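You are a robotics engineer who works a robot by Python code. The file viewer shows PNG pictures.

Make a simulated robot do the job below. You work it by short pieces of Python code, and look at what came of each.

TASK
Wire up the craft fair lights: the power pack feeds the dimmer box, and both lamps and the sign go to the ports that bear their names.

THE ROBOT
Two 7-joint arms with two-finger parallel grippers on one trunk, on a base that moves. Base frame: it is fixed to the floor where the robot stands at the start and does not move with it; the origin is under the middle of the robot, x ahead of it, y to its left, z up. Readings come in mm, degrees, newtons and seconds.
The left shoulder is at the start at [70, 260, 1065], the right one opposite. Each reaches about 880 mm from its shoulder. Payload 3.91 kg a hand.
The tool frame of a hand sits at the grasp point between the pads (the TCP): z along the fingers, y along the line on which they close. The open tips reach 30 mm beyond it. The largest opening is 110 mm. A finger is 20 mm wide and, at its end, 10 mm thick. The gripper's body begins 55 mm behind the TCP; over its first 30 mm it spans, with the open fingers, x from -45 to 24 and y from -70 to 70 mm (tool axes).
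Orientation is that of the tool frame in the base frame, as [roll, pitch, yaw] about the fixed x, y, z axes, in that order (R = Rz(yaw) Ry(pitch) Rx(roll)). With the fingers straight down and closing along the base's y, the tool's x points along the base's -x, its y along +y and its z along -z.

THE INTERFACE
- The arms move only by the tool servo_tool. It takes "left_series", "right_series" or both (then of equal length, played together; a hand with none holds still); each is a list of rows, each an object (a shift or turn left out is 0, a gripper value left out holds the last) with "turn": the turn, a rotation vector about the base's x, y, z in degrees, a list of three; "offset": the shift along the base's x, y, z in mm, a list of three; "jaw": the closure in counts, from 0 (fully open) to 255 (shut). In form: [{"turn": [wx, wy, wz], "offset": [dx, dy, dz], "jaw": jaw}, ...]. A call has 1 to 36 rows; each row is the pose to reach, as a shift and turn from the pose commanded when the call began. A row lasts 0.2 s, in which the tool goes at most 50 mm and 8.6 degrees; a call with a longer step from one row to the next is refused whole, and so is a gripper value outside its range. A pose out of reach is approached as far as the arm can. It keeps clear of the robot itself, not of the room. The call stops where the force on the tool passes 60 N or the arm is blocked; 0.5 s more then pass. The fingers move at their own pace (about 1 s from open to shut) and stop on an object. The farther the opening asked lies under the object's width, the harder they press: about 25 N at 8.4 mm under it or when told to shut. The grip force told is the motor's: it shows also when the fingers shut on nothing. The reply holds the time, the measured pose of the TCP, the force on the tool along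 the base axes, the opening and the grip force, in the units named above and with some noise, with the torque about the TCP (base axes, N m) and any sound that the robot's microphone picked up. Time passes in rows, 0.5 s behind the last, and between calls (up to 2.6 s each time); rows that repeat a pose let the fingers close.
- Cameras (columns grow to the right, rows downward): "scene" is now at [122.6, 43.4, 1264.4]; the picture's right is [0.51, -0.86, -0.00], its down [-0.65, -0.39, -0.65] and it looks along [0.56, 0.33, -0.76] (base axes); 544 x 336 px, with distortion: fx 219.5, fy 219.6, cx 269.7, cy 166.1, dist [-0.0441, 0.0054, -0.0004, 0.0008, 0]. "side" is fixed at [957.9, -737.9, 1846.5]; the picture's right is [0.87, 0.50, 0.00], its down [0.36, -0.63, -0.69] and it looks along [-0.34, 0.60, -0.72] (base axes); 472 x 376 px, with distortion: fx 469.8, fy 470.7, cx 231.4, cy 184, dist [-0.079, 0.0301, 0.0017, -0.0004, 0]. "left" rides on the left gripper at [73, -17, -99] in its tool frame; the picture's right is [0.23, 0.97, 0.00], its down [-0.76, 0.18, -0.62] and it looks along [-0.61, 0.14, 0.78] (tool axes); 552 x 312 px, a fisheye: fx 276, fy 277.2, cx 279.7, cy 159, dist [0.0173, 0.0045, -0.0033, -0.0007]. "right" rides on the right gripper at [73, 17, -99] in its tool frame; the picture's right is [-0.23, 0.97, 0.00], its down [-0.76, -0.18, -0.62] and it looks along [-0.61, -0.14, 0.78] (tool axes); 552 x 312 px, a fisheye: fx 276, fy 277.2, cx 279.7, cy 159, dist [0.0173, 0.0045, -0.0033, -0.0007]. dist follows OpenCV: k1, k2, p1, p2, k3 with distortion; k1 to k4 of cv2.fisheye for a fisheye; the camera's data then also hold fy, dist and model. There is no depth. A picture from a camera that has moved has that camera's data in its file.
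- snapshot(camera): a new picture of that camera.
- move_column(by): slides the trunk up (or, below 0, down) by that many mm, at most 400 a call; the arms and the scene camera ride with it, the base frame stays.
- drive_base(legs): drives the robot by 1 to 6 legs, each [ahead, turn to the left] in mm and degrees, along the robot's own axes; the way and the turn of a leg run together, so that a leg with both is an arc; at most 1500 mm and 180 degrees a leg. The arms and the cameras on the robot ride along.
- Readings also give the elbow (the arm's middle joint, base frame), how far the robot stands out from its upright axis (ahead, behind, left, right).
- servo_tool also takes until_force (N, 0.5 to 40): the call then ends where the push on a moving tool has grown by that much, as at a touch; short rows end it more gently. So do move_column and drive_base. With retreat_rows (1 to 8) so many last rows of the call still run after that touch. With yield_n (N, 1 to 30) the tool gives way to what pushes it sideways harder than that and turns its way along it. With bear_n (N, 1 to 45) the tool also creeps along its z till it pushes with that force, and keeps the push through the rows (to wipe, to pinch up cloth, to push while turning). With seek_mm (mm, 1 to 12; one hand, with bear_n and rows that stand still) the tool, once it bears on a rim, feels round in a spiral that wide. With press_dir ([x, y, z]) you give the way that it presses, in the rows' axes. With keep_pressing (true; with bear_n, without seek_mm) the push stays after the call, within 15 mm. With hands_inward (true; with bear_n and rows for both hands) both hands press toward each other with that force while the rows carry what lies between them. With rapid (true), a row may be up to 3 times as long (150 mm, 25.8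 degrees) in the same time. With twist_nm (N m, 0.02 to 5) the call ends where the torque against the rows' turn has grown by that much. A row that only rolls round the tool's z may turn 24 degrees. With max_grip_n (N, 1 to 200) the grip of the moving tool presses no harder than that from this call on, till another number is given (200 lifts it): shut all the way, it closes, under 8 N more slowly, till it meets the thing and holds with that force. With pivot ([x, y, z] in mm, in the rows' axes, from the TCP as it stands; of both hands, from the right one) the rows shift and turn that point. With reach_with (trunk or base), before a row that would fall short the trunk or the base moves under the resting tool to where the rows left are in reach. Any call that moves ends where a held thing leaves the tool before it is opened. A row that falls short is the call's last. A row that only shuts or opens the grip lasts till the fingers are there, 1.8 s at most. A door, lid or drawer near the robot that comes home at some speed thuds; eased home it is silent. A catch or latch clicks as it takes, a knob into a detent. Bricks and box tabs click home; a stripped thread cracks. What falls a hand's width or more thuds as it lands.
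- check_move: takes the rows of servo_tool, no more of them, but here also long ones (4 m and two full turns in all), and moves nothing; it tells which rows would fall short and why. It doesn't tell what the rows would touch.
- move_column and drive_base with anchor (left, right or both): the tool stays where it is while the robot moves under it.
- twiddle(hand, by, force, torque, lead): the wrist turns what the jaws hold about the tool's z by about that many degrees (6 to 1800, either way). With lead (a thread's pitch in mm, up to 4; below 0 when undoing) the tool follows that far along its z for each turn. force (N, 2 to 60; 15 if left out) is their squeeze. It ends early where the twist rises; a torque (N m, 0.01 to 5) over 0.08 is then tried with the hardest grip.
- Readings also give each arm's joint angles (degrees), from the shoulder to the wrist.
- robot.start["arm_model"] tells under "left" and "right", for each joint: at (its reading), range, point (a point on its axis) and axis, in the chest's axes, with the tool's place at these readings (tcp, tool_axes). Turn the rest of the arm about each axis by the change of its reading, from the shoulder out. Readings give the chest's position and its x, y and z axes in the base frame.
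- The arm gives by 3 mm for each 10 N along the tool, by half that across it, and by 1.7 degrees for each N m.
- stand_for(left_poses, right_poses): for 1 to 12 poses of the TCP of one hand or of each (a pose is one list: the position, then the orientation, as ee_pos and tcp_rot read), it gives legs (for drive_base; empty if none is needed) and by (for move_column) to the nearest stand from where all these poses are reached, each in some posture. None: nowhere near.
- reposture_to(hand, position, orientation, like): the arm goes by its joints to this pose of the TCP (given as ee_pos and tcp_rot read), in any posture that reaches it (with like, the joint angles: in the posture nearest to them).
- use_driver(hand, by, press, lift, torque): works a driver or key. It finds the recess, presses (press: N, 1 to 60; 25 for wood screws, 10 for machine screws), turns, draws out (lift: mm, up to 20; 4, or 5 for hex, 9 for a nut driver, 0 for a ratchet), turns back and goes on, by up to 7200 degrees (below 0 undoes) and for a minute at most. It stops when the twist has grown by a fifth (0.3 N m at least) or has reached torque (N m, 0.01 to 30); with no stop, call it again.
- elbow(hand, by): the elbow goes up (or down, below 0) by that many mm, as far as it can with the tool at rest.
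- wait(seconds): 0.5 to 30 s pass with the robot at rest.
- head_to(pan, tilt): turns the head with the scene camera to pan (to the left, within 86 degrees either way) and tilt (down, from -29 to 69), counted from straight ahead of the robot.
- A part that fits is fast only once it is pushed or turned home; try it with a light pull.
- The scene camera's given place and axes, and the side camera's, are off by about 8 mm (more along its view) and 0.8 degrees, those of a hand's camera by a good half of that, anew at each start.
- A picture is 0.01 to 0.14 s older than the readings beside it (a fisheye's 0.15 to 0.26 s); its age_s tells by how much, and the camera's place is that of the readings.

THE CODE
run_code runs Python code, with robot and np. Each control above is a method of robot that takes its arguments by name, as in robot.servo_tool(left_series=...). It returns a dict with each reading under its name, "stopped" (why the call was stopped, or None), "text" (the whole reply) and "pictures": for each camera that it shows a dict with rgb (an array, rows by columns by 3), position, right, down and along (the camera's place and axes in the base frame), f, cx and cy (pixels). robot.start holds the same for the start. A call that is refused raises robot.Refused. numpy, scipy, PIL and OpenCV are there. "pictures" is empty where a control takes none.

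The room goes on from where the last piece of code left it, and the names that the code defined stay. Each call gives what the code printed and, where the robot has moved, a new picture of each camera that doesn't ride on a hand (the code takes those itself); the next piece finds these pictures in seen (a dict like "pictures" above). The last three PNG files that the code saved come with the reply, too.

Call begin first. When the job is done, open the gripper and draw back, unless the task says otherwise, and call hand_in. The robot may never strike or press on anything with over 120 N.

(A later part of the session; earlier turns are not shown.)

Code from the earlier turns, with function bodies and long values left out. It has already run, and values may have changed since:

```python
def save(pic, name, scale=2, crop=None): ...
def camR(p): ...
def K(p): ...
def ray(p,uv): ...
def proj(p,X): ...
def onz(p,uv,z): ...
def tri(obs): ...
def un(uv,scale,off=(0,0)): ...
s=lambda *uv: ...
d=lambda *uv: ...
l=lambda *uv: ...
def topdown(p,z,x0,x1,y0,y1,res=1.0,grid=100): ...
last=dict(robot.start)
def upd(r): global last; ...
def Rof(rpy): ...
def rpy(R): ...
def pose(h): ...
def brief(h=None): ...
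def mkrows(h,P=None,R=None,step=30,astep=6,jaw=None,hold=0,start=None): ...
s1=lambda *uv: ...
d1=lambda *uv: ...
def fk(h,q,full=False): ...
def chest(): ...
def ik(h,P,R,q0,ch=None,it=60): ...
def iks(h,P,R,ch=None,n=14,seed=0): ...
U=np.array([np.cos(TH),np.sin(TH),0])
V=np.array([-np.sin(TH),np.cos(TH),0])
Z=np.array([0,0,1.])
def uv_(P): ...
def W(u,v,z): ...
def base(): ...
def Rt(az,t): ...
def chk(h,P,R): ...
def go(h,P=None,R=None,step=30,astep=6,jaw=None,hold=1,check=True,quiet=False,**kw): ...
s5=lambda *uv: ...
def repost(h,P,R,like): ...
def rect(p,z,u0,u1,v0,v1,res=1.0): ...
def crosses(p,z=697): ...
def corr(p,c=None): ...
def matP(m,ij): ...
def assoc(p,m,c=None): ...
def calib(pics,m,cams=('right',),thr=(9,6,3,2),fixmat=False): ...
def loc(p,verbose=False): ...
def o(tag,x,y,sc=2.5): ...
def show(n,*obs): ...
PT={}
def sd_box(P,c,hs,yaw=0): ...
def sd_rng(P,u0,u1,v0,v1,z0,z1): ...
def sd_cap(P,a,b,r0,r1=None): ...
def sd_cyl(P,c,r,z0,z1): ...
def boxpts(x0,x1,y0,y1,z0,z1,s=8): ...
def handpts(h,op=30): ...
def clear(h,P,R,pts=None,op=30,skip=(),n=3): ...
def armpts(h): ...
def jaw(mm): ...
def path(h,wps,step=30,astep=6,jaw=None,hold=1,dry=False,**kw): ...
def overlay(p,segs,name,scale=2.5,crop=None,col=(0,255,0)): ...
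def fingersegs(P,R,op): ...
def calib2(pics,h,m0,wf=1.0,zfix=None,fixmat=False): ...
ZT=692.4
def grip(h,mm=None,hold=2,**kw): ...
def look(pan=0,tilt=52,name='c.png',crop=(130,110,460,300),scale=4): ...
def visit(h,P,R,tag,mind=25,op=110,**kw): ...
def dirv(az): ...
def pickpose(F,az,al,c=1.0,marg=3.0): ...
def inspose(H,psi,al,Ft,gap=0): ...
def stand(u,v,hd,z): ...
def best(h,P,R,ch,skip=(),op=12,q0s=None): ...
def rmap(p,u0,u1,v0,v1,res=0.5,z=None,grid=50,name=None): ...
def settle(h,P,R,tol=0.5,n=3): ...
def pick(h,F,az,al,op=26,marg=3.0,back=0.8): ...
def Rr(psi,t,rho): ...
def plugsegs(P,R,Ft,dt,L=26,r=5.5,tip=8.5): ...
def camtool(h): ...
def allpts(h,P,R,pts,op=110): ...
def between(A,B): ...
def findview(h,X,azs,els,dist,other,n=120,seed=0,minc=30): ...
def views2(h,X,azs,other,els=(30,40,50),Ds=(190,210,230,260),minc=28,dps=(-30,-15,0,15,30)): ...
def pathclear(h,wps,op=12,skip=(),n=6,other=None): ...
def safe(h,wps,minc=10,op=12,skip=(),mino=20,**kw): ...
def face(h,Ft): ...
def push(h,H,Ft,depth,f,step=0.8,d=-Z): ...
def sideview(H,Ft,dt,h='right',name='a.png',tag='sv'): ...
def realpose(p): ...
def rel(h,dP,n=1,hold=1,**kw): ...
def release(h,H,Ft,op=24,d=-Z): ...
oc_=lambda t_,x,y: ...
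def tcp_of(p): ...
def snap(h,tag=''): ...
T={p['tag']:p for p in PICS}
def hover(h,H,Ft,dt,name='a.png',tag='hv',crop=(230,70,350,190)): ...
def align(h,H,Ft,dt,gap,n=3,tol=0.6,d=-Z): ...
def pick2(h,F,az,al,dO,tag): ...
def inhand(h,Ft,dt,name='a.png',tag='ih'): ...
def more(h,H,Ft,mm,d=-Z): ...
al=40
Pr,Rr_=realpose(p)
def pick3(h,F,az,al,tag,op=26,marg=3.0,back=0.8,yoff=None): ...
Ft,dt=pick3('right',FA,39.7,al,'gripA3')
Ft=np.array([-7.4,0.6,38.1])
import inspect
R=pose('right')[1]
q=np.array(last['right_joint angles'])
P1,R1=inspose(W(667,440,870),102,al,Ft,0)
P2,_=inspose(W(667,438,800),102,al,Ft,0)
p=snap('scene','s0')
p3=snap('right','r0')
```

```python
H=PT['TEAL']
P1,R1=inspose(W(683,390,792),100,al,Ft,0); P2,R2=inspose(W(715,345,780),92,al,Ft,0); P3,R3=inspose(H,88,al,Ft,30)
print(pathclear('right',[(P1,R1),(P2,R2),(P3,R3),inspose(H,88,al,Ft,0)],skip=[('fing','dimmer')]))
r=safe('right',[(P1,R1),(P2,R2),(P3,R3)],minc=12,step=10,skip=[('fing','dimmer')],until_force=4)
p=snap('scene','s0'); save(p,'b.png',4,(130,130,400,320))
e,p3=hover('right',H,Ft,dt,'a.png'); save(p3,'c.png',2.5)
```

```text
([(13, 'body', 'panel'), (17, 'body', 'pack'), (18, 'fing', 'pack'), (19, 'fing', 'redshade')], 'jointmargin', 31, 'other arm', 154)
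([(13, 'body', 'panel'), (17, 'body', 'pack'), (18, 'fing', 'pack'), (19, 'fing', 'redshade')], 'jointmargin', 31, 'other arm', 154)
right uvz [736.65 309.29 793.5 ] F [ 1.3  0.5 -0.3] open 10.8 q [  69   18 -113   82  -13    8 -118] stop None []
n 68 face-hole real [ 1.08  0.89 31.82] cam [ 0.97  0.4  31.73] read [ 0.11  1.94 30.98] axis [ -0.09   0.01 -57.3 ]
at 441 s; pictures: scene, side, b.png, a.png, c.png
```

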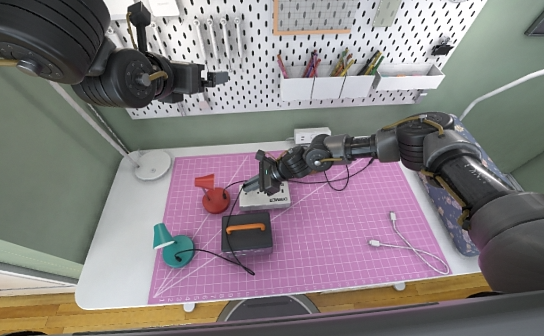

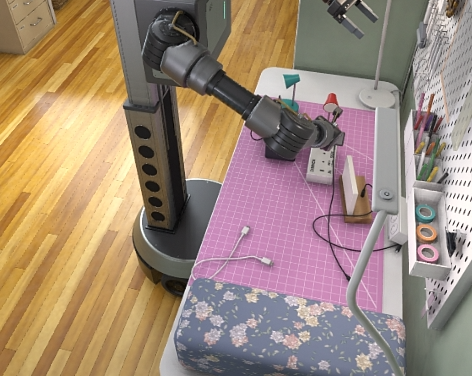

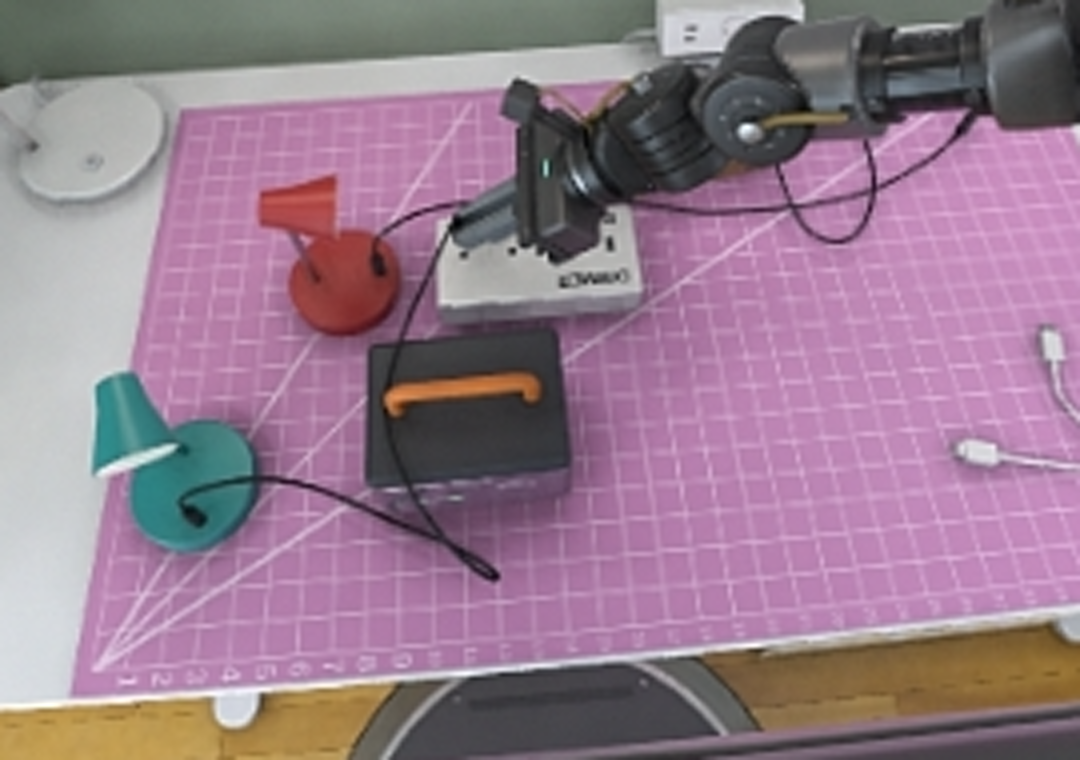

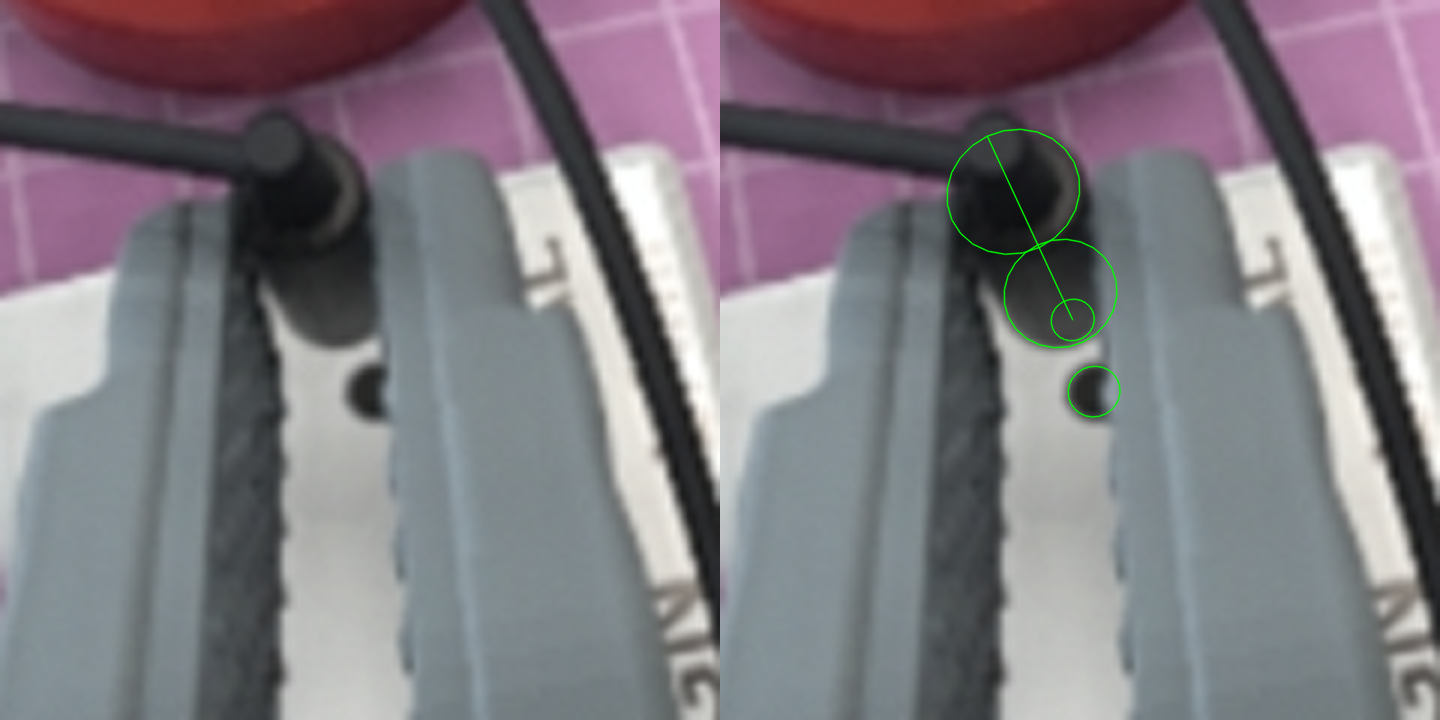

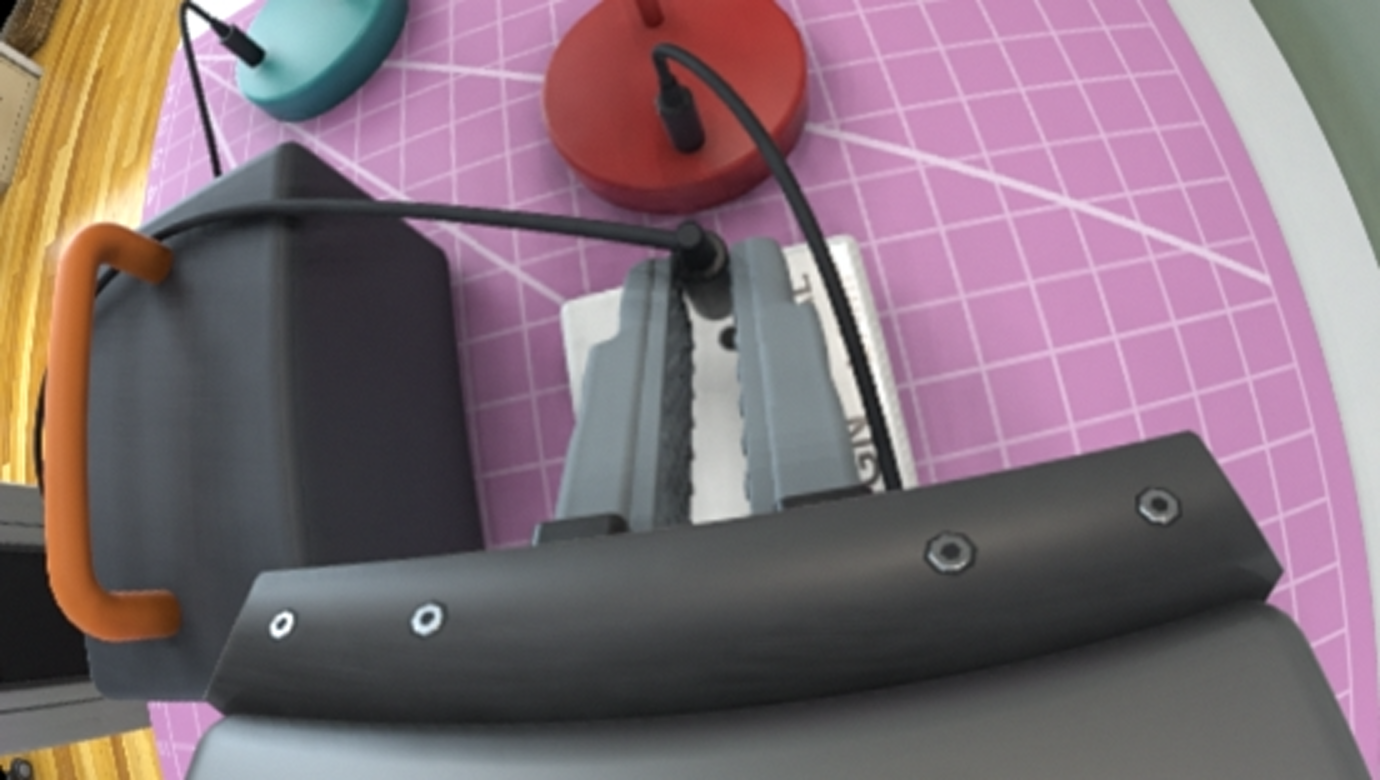

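```python
P3,R3=inspose(H,85,al,Ft,22)
print(pathclear('right',[(P3,R3),inspose(H,85,al,Ft,0)],skip=[('fing','dimmer')]))
path('right',[(P3,R3)],step=6,hold=2)
e=align('right',H,Ft,dt,12.5,n=4)
e,p3=hover('right',H,Ft,dt,'a.png')
r=push('right',H,Ft,1.0,5)
e,p3=hover('right',H,Ft,dt,'b.png')
```

```text
([(14, 'body', 'panel'), (18, 'body', 'pack'), (31, 'body', 'dimmer'), (43, 'wrist', 'panel')], 'jointmargin', 40, 'other arm', 212)
right uvz [735.99 306.56 784.5 ] F [-0.5 -0.1  0.3] open 10.8 q [  67   19 -112   83  -12    4 -118] stop None []
n 67 face-hole real [ 1.2  -1.62 22.4 ] cam [ 0.14 -1.27 22.3 ] read [ 1.   -1.07 21.86] axis [  0.38  -0.08 -57.3 ]
n 58 face-hole real [-0.93 -0.61 11.57] cam [-1.79 -0.81 10.41] read [-1.23  0.34 11.5 ] axis [  0.33  -0.08 -57.3 ]
n 62 face-hole real [-0.29  0.76 12.2 ] cam [-0.39  1.07 12.08] read [ 0.2   1.51 12.81] axis [  0.34  -0.11 -57.3 ]
n 66 face-hole real [ 0.28 -0.4  12.91] cam [-0.69 -1.61 12.32] read [-1.    0.07 13.7 ] axis [  0.35  -0.07 -57.3 ]
n 55 face-hole real [ 0.66 -0.23 12.77] cam [-0.84 -1.67 12.31] read [-1.    0.07 13.7 ] axis [  0.36  -0.08 -57.3 ]
gap 6.25 lat [-0.51  0.81  0.  ] F [ 0.21 -0.37 -1.  ] T [-0.02, 0.02, 0.02] open 10.8 stop stopped in row 12 (right hand): the force on the tool change
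n 60 face-hole real [ 0.31 -0.29  5.96] cam [-1.16  0.99  7.41] read [-0.51  0.81  6.25] axis [  0.49   0.09 -57.3 ]
at 448 s; pictures: scene, side, a.png, b.png
```

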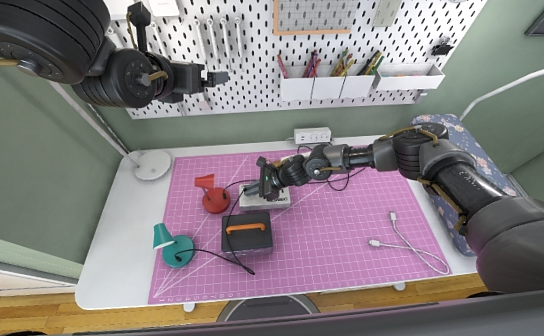

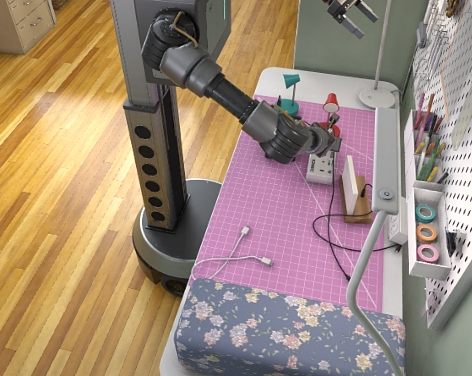

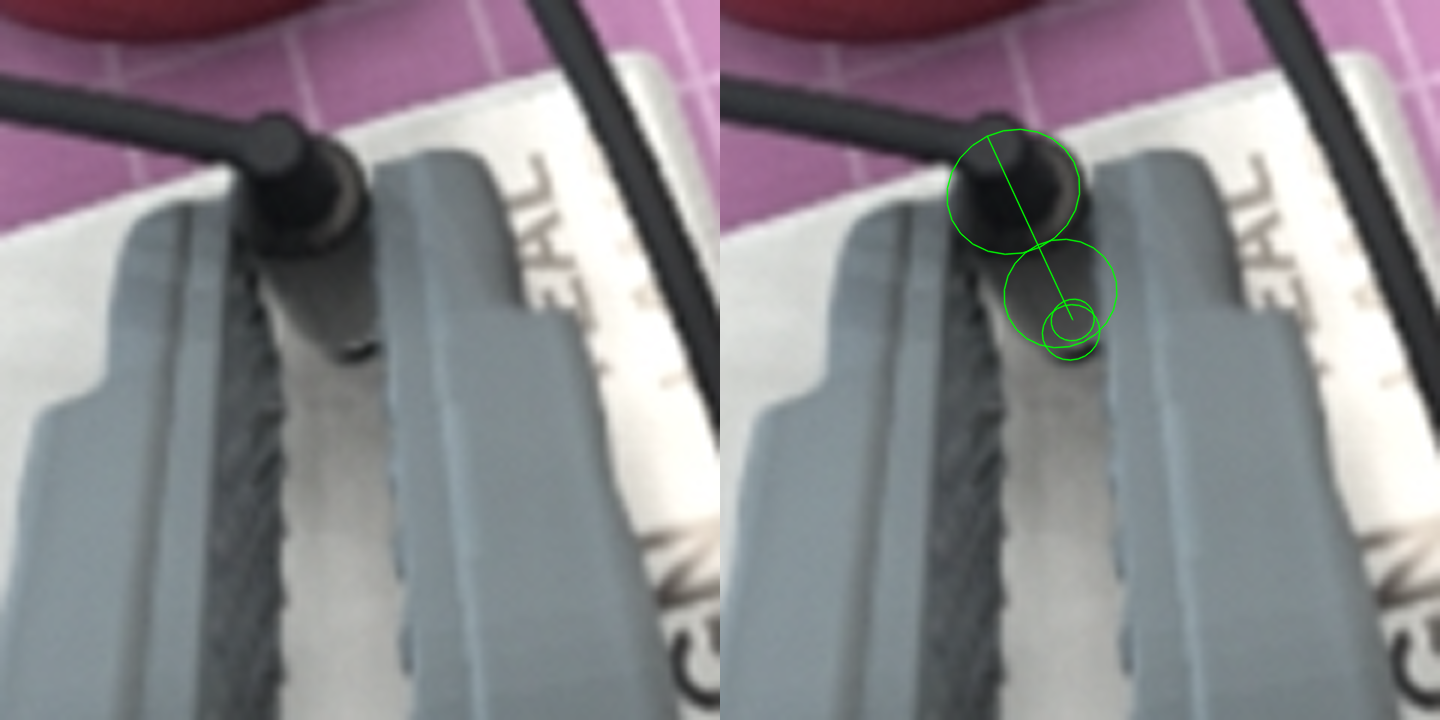

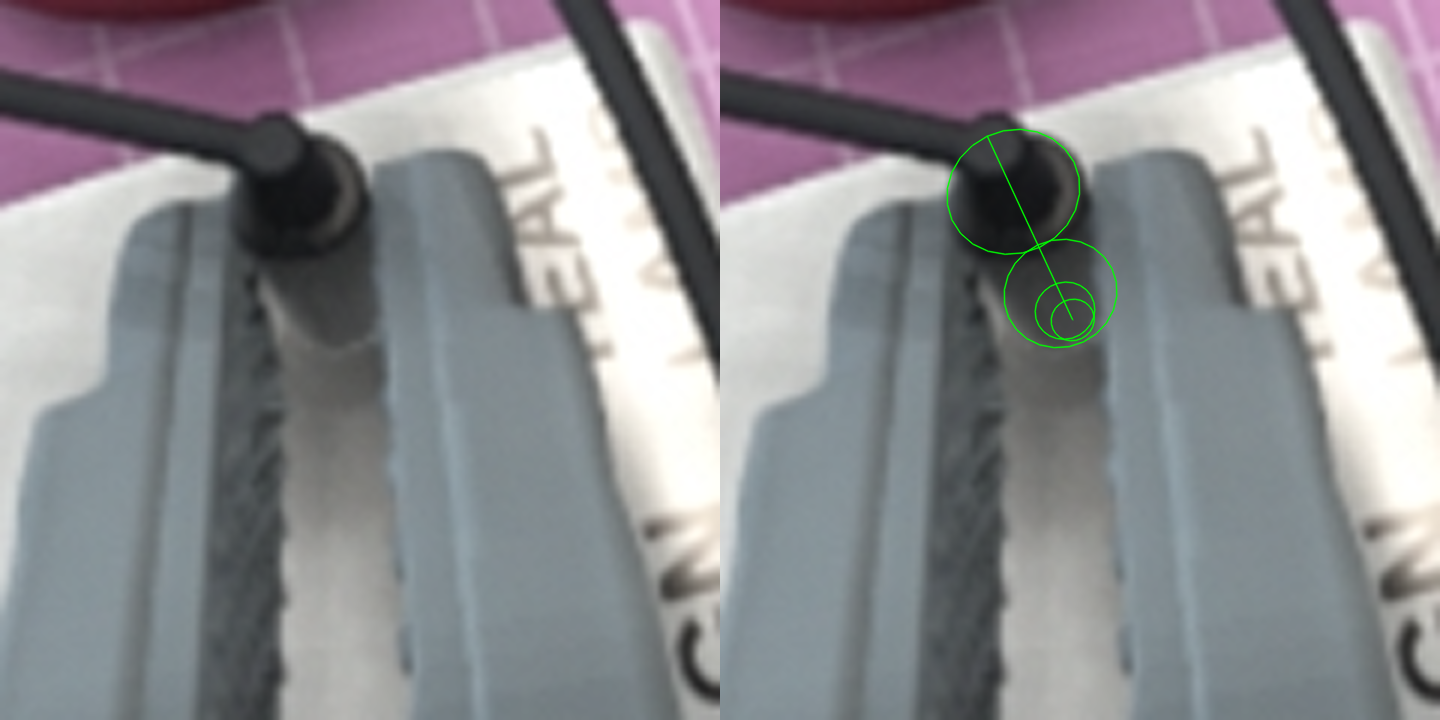

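```python
r=push('right',H,Ft,3.5,13)
e,p3=hover('right',H,Ft,dt,'b.png')
```

```text
gap 2.36 lat [-0.29  1.    0.  ] F [ 0.89 -1.28  7.8 ] T [0.12, -0.04, 0.0] open 10.9 stop 
['heard: snap']
n 54 face-hole real [ 0.05 -0.29  1.31] cam [-0.55 -0.1   0.78] read [-0.29  1.    2.36] axis [  0.15   0.63 -57.3 ]
at 450 s; pictures: scene, side, b.png
```

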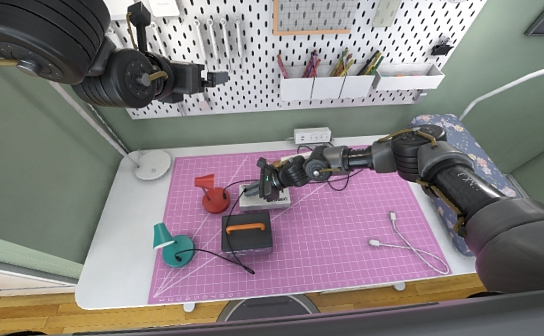

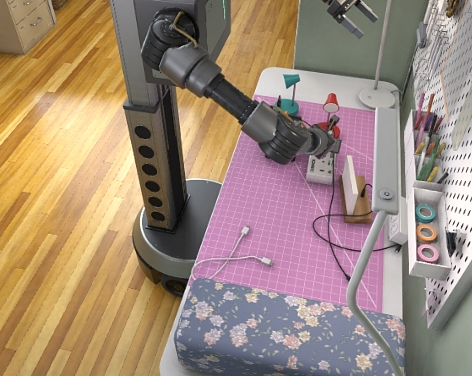

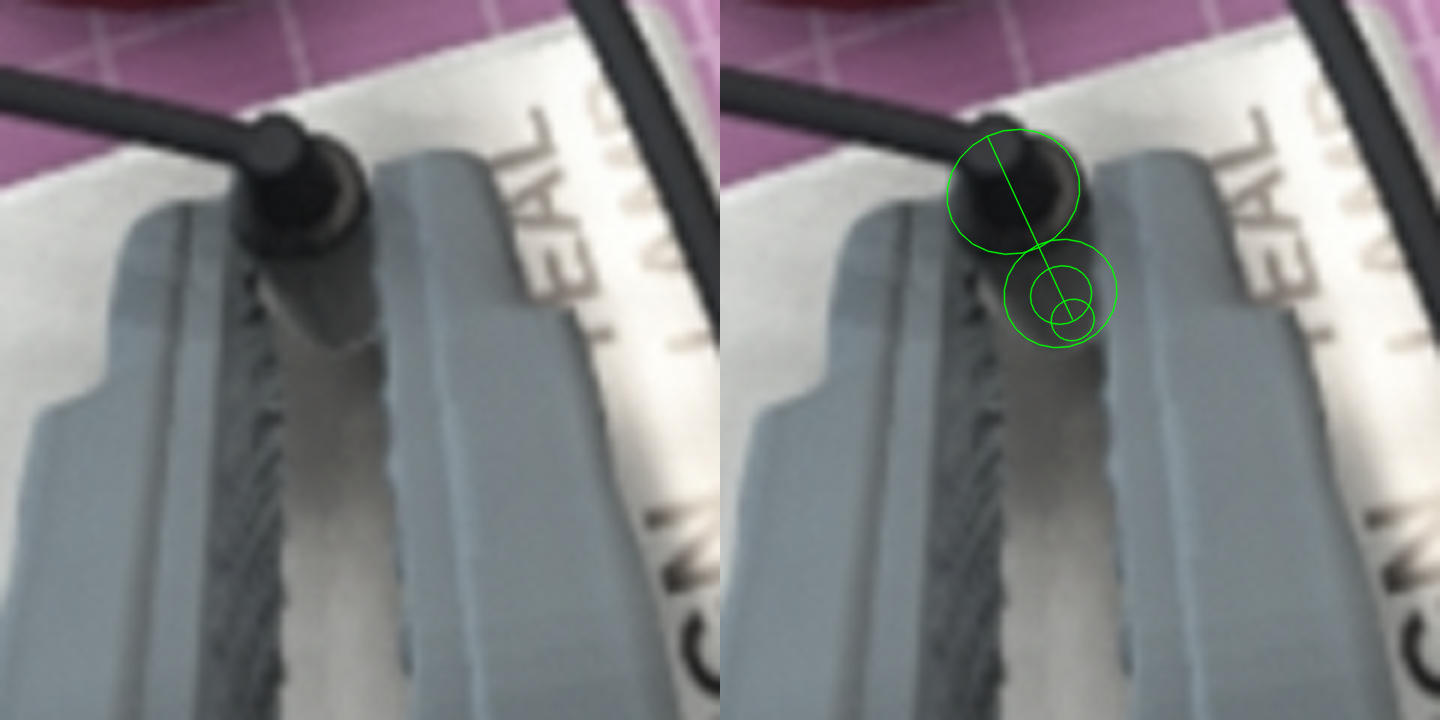

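```python
more('right',H,Ft,1.5)
e,p3=hover('right',H,Ft,dt,None)
release('right',H,Ft,op=22)
P,R=pose('right')
r=safe('right',[(P-45*R[:,2],R)],minc=8,op=30,step=8,skip=[('fing','dimmer')],until_force=5)
p3=snap('right','r0'); save(p3,'c.png',2.5)
```

```text
[-1.6   0.66 -0.34] F [ 0.98 -1.74  8.61] [] None
n 54 face-hole real [ 0.04 -0.23 -0.3 ] cam [-0.47 -1.94 -1.23] read [-1.6   0.66 -0.34] axis [  0.3    0.66 -57.3 ]
 gap -0.29 F [ 1.26 -1.29  4.45] []
 gap -0.23 F [ 0.23 -0.55  3.43] []
 gap -0.32 F [0.73 0.09 0.87] []
 gap -0.26 F [-0.13 -0.02 -1.88] []
right open 21.8 gf 0.1 F [-0.2 -0.6  0.5] stop None
([(12, 'body', 'panel'), (18, 'body', 'pack'), (37, 'body', 'dimmer'), (41, 'wrist', 'panel')], 'jointmargin', 40, 'other arm', 222)
right uvz [729.84 272.78 792.9 ] F [ 0.  -0.6 -0.8] open 21.8 q [  68   24 -112   87  -12    4 -119] stop None []
at 458 s; pictures: scene, side, c.png
```

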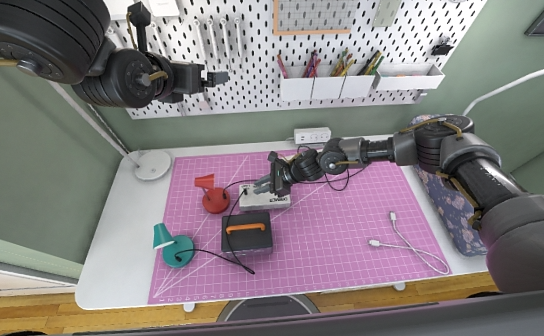

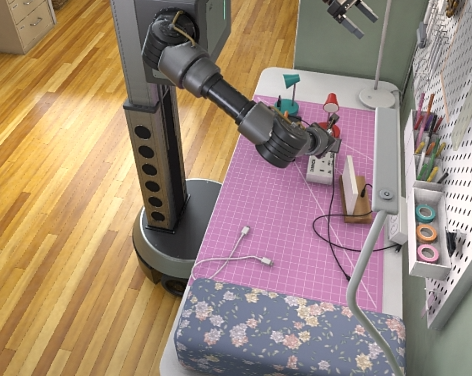

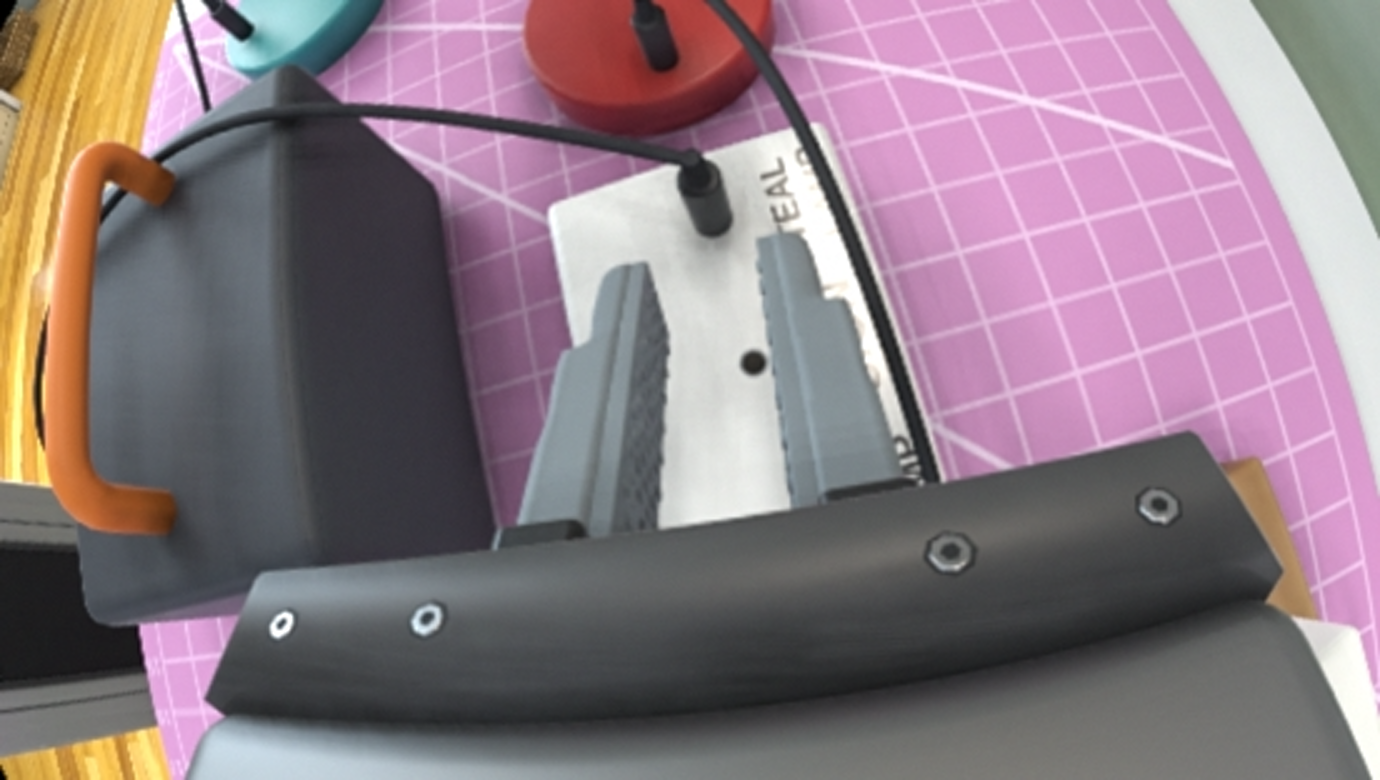

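```python
P,R=pose('right')
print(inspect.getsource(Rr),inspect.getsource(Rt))
wps=[(W(722,240,900),R),(W(720,100,930),Rr(70,50,-180)),(W(820,-60,900),Rr(35,45,-180))]
print(pathclear('right',wps,op=30))
```

```text
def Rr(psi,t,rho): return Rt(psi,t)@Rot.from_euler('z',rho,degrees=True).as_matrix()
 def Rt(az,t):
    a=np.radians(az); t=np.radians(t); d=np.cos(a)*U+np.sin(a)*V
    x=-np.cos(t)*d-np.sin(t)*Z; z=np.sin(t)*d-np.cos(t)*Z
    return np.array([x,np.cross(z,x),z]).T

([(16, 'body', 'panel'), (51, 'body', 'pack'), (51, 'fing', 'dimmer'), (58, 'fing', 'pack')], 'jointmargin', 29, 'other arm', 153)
at 458 s; pictures: none, as the robot has not moved
```

```python
r=safe('right',wps,minc=12,op=30,step=25,until_force=6)
p3=snap('right','rB'); save(p3,'c.png',2.5)
rmap(loc(p3),700,1040,-260,80,0.4,ZT+3,name='a.png')
p=snap('scene','s0'); save(p,'b.png',4,(130,110,460,320))
```

```text
([(16, 'body', 'panel'), (51, 'body', 'pack'), (51, 'fing', 'dimmer'), (58, 'fing', 'pack')], 'jointmargin', 29, 'other arm', 153)
right uvz [821.64 -61.51 898.2 ] F [-0.6  0.8 -1.1] open 21.8 q [  80   61 -110  101  -17   -9  -95] stop None []
at 476 s; pictures: scene, side, c.png, a.png, b.png
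```

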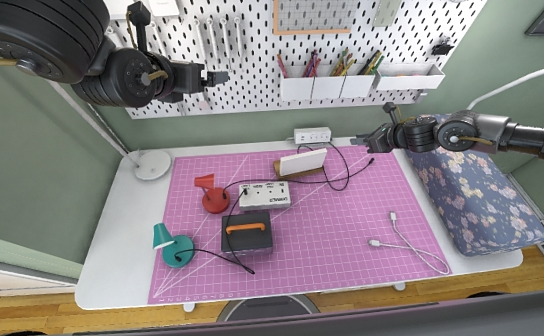

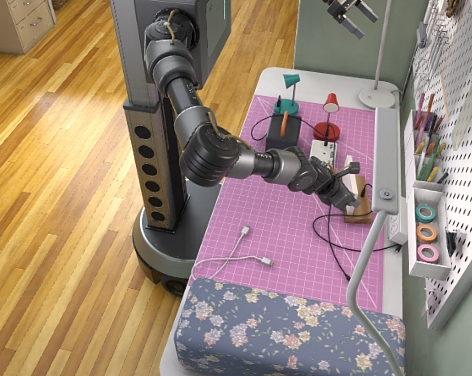

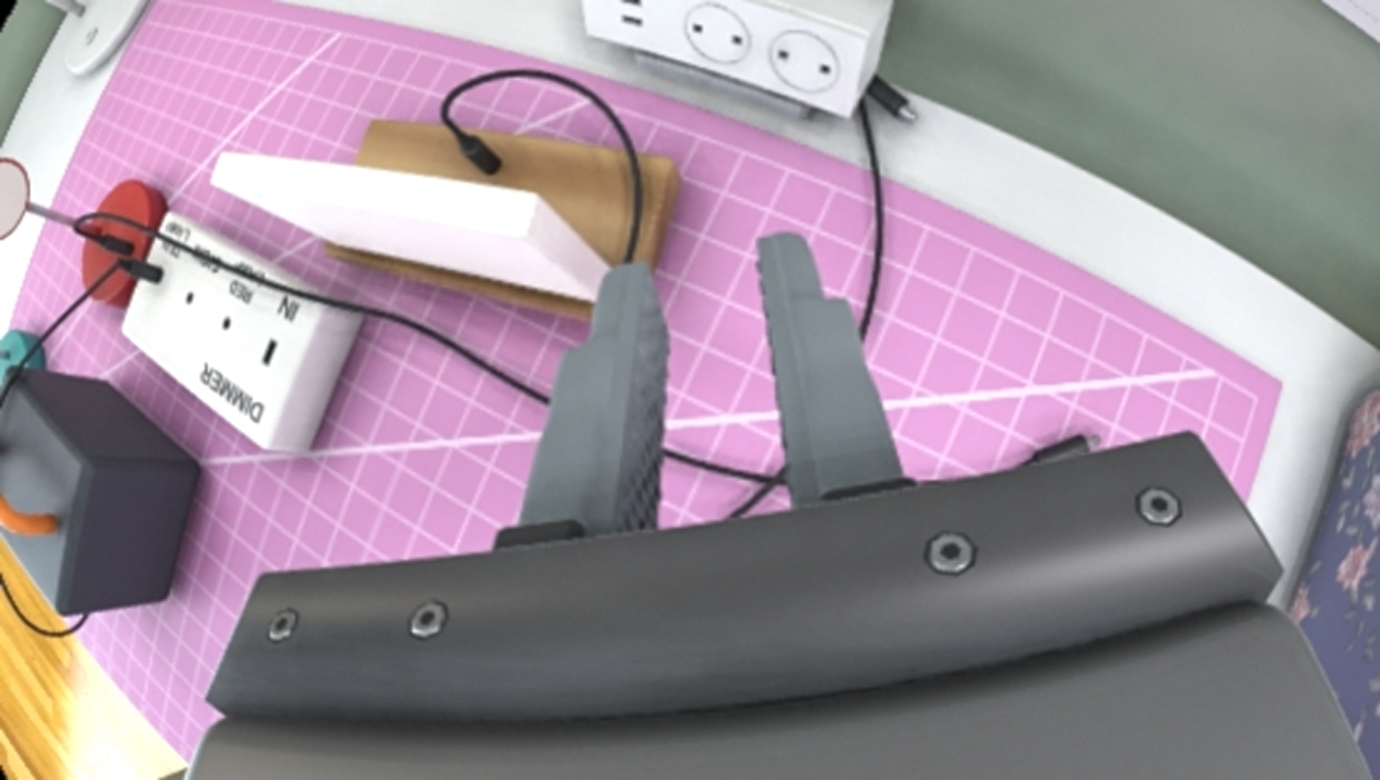

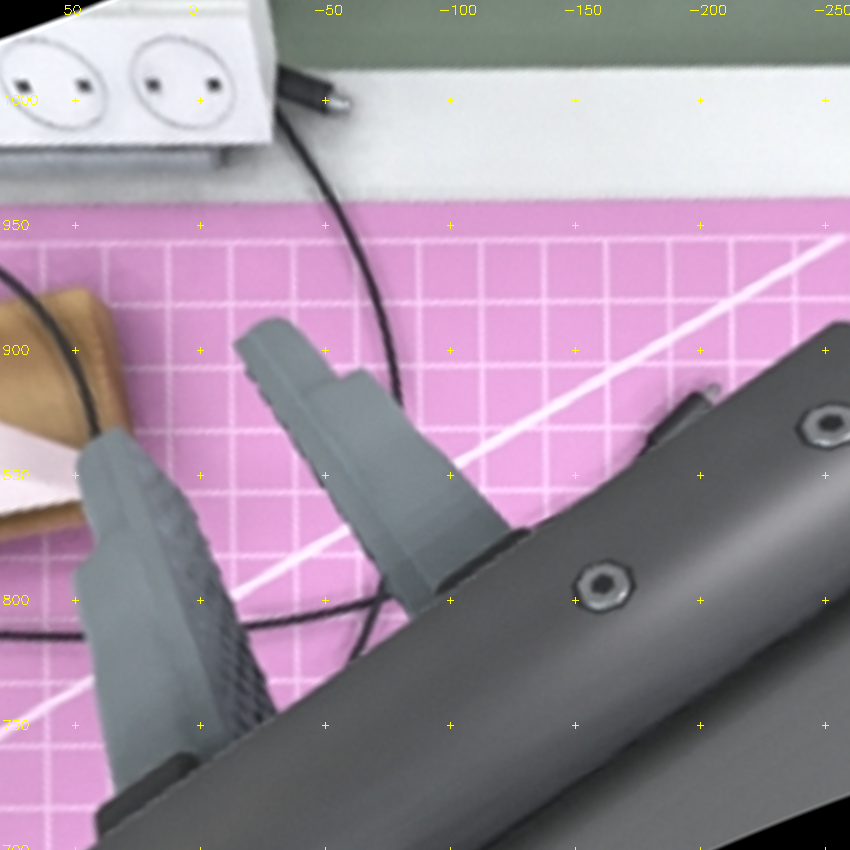

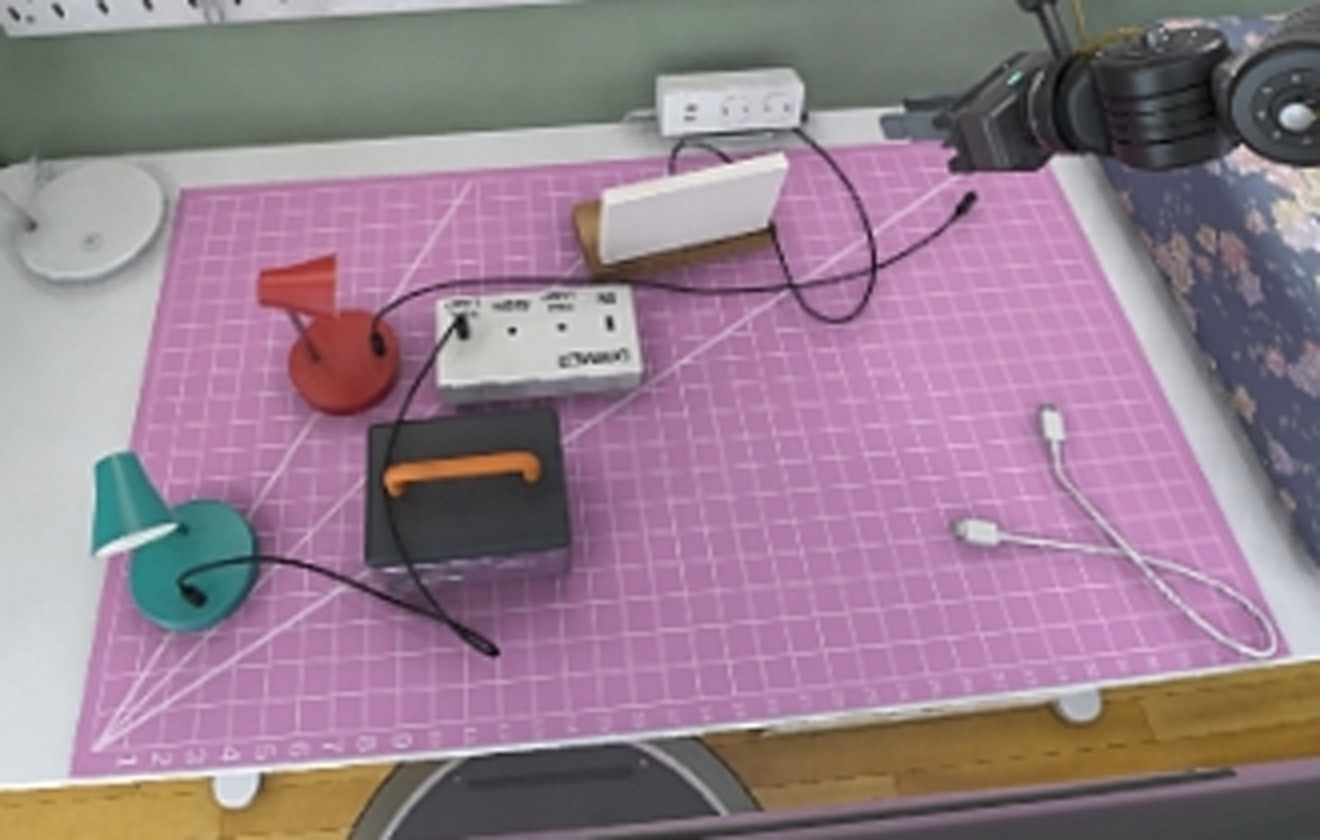

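```python
rmap(loc(T['s0']),700,1040,-260,80,0.4,ZT+2,name='a.png')
q=np.array(last['right_joint angles'])
for (u,v,az) in [(915,-73,14),(890,-78,8),(760,-100,8),(760,-100,30)]:
  for t in [-12,-18]:
    R_=Rt(az+180,t); P=W(u,v,ZT+1)-R_@np.array([0,0,30.])+2*Z
    q_,e,m,pts=ik('right',P,R_,q,it=60)
    print((u,v,az),t,round(e),round(m),q_.round(),clear('right',P,R_,pts,op=30,skip=[('fing','table')]))
```

```text
(915, -73, 14) -12 0 19 [  68.   16. -113.   21.  -46.   17.  -85.] [(21, 'cam', 'pegboard'), (28, 'j5', 'bins'), (35, 'wrist', 'bins')]
(915, -73, 14) -18 0 35 [ 64.  26. -92.  37. -45.  -3. -94.] [(38, 'cam', 'pegboard'), (48, 'fing', 'strip'), (49, 'body', 'panel')]
(890, -78, 8) -12 0 32 [ 65.  26. -92.  38. -52.  -5. -87.] [(46, 'body', 'panel'), (46, 'cam', 'pegboard'), (50, 'j5', 'bins')]
(890, -78, 8) -18 0 38 [ 62.  32. -88.  51. -46. -12. -85.] [(46, 'body', 'panel'), (63, 'cam', 'pegboard'), (63, 'cam', 'strip')]
(760, -100, 8) -12 0 32 [ 57.  48. -88.  82. -52. -22. -73.] [(77, 'body', 'table'), (104, 'body', 'panel'), (107, 'wrist', 'table')]
(760, -100, 8) -18 0 40 [ 52.  51. -85.  87. -44. -27. -76.] [(70, 'body', 'table'), (102, 'wrist', 'table'), (112, 'body', 'panel')]
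(760, -100, 30) -12 0 34 [ 58.  49. -90.  80. -50. -15. -96.] [(77, 'body', 'table'), (99, 'cam', 'panel'), (107, 'wrist', 'table')]
(760, -100, 30) -18 0 42 [ 54.  52. -88.  83. -42. -16. -99.] [(70, 'body', 'table'), (102, 'wrist', 'table'), (110, 'cam', 'panel')]
at 476 s; pictures: a.png
```

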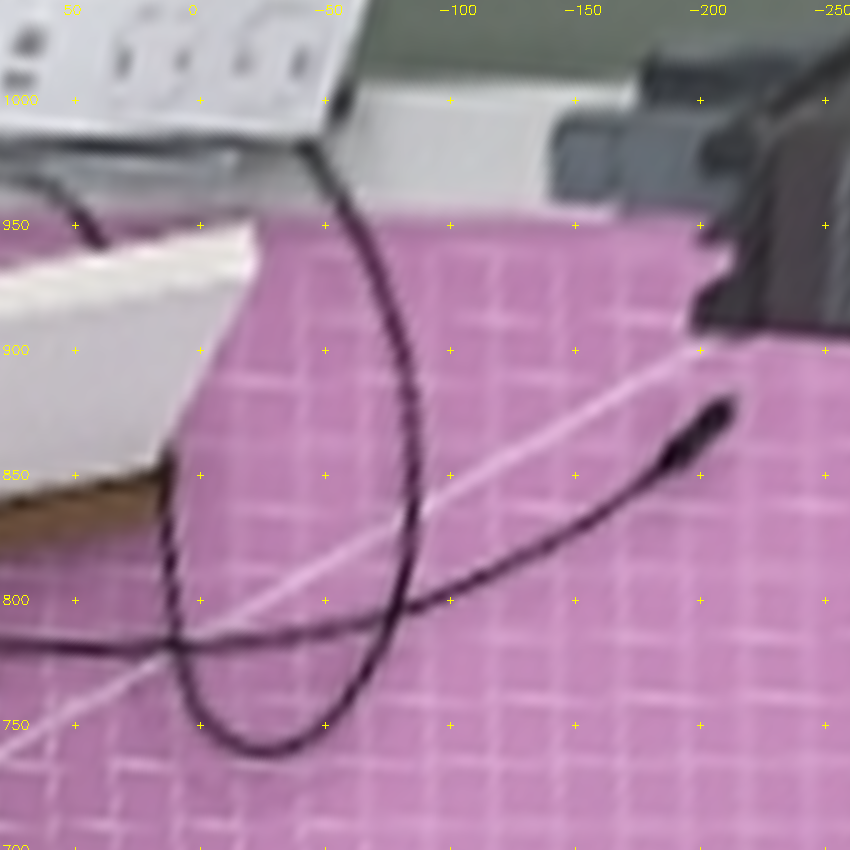

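```python
G=W(905,-77,ZT+1); Rg=Rt(12+180,-16); Pg=G-Rg@np.array([0,0,30.])+2.8*Z
r=safe('right',[(Pg+110*Z-40*U,Rg),(Pg+25*Z,Rg)],minc=15,op=30,step=20,skip=[('fing','table')],jaw=jaw(24))
p3=snap('right','g0'); Pr,Rr_=realpose(p3); print(uv_(Pr-Pg),len(p3['X']))
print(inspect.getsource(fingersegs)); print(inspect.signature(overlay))
save(p3,'c.png',2.5); rmap(loc(p3),820,1020,-170,30,0.25,ZT+2,name='a.png')
```

```text
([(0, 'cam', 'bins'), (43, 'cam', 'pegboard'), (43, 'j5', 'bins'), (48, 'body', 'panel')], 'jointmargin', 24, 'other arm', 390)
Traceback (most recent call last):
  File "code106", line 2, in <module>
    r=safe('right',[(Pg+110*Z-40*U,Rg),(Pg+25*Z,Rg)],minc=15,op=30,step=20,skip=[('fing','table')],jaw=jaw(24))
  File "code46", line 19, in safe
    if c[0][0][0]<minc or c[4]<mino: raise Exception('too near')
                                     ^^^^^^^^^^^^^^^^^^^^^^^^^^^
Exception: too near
at 476 s; pictures: none, as the robot has not moved
```

```python
r=safe('right',[(Pg+110*Z-110*U,Rg),(Pg+50*Z-50*U,Rg),(Pg+25*Z,Rg)],minc=15,op=30,step=20,skip=[('fing','table')],jaw=jaw(24))
p3=snap('right','g0'); Pr,Rr_=realpose(p3); print(uv_(Pr-Pg),len(p3['X']))
save(p3,'c.png',2.5); rmap(loc(p3),820,1020,-170,30,0.25,ZT+2,name='a.png')
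```

```text
([(40, 'cam', 'bins'), (43, 'body', 'panel'), (43, 'cam', 'pegboard'), (43, 'j5', 'bins')], 'jointmargin', 23, 'other arm', 392)
right uvz [898.14 -76.81 751.2 ] F [-0.6 -0.2 -0.1] open 23.9 q [  74   28 -113   49  -42    4  -74] stop None []
[ 2.21  1.57 26.84] 42
(p, segs, name, scale=2.5, crop=None, col=(0, 255, 0))
at 480 s; pictures: scene, side, c.png, a.png
```

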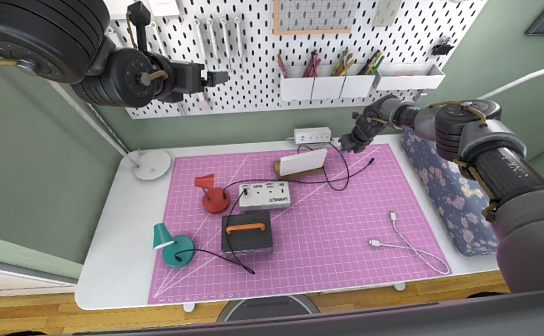

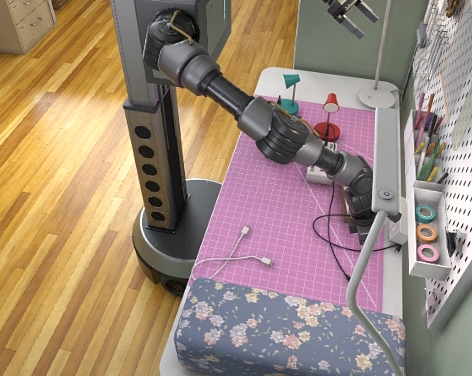

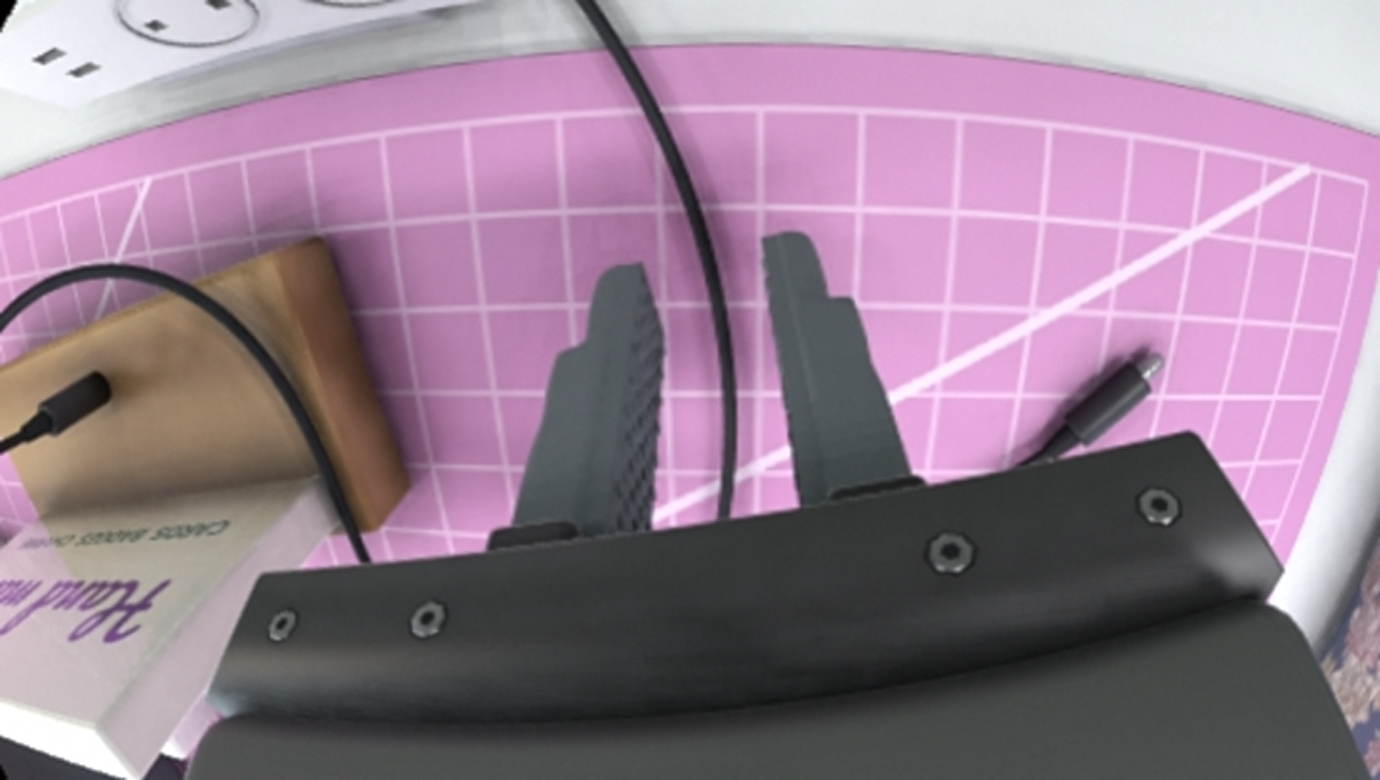

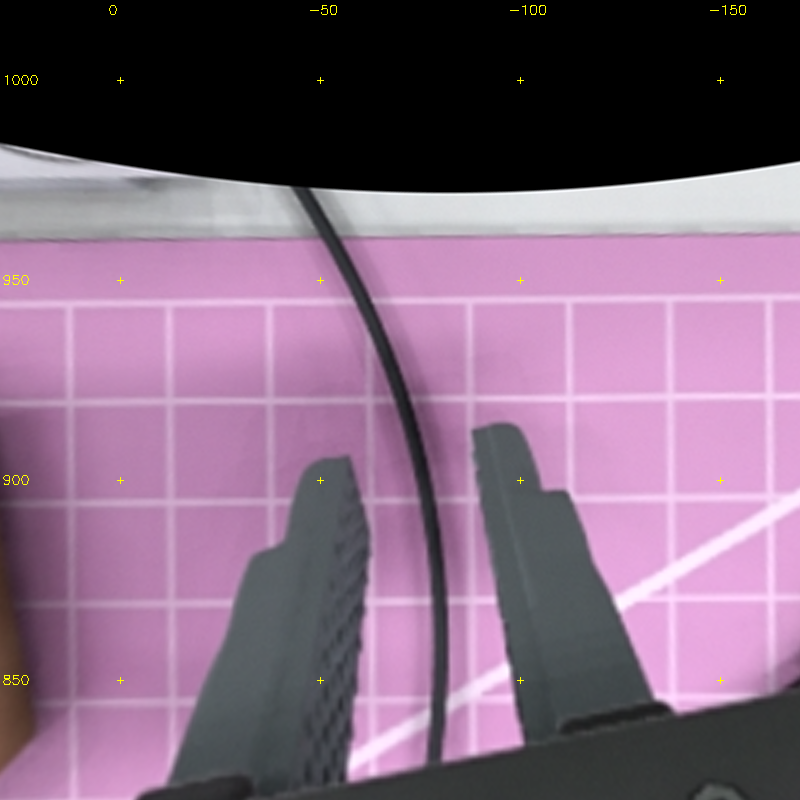

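```python
path('right',[(Pg+8*Z,Rg)],step=10)
r=upd(robot.servo_tool(right_series=mkrows('right',pose('right')[0]-14*Z,None,step=1.0),until_force=2.0)); print('touch',bool(r['stopped']),pose('right')[0][2]-Pg[2])
rel('right',1.0*Z); grip('right',hold=2)
P,R=pose('right')
r=path('right',[(P+6*Z-5*U,R),(P+8*Z-60*U-20*V,R)],step=6,until_force=4)
p3=snap('right','g1'); save(p3,'c.png',2.5)
p=snap('scene','s0'); save(p,'b.png',5,(230,110,460,290))
```

```text
right uvz [895.91 -77.75 734.5 ] F [ 0.   0.7 -0.1] open 23.9 q [  71   27 -113   46  -39    4  -74] stop None []
touch True -1.2378508781495157
right open 2.6 gf 25.3 F [0.3 0.7 0.7] stop None
right uvz [836.21 -98.03 732.9 ] F [-0.7 -0.3 -0.1] open 2.6 q [  71   39 -112   67  -38   -6  -72] stop None []
at 489 s; pictures: scene, side, c.png, b.png
```

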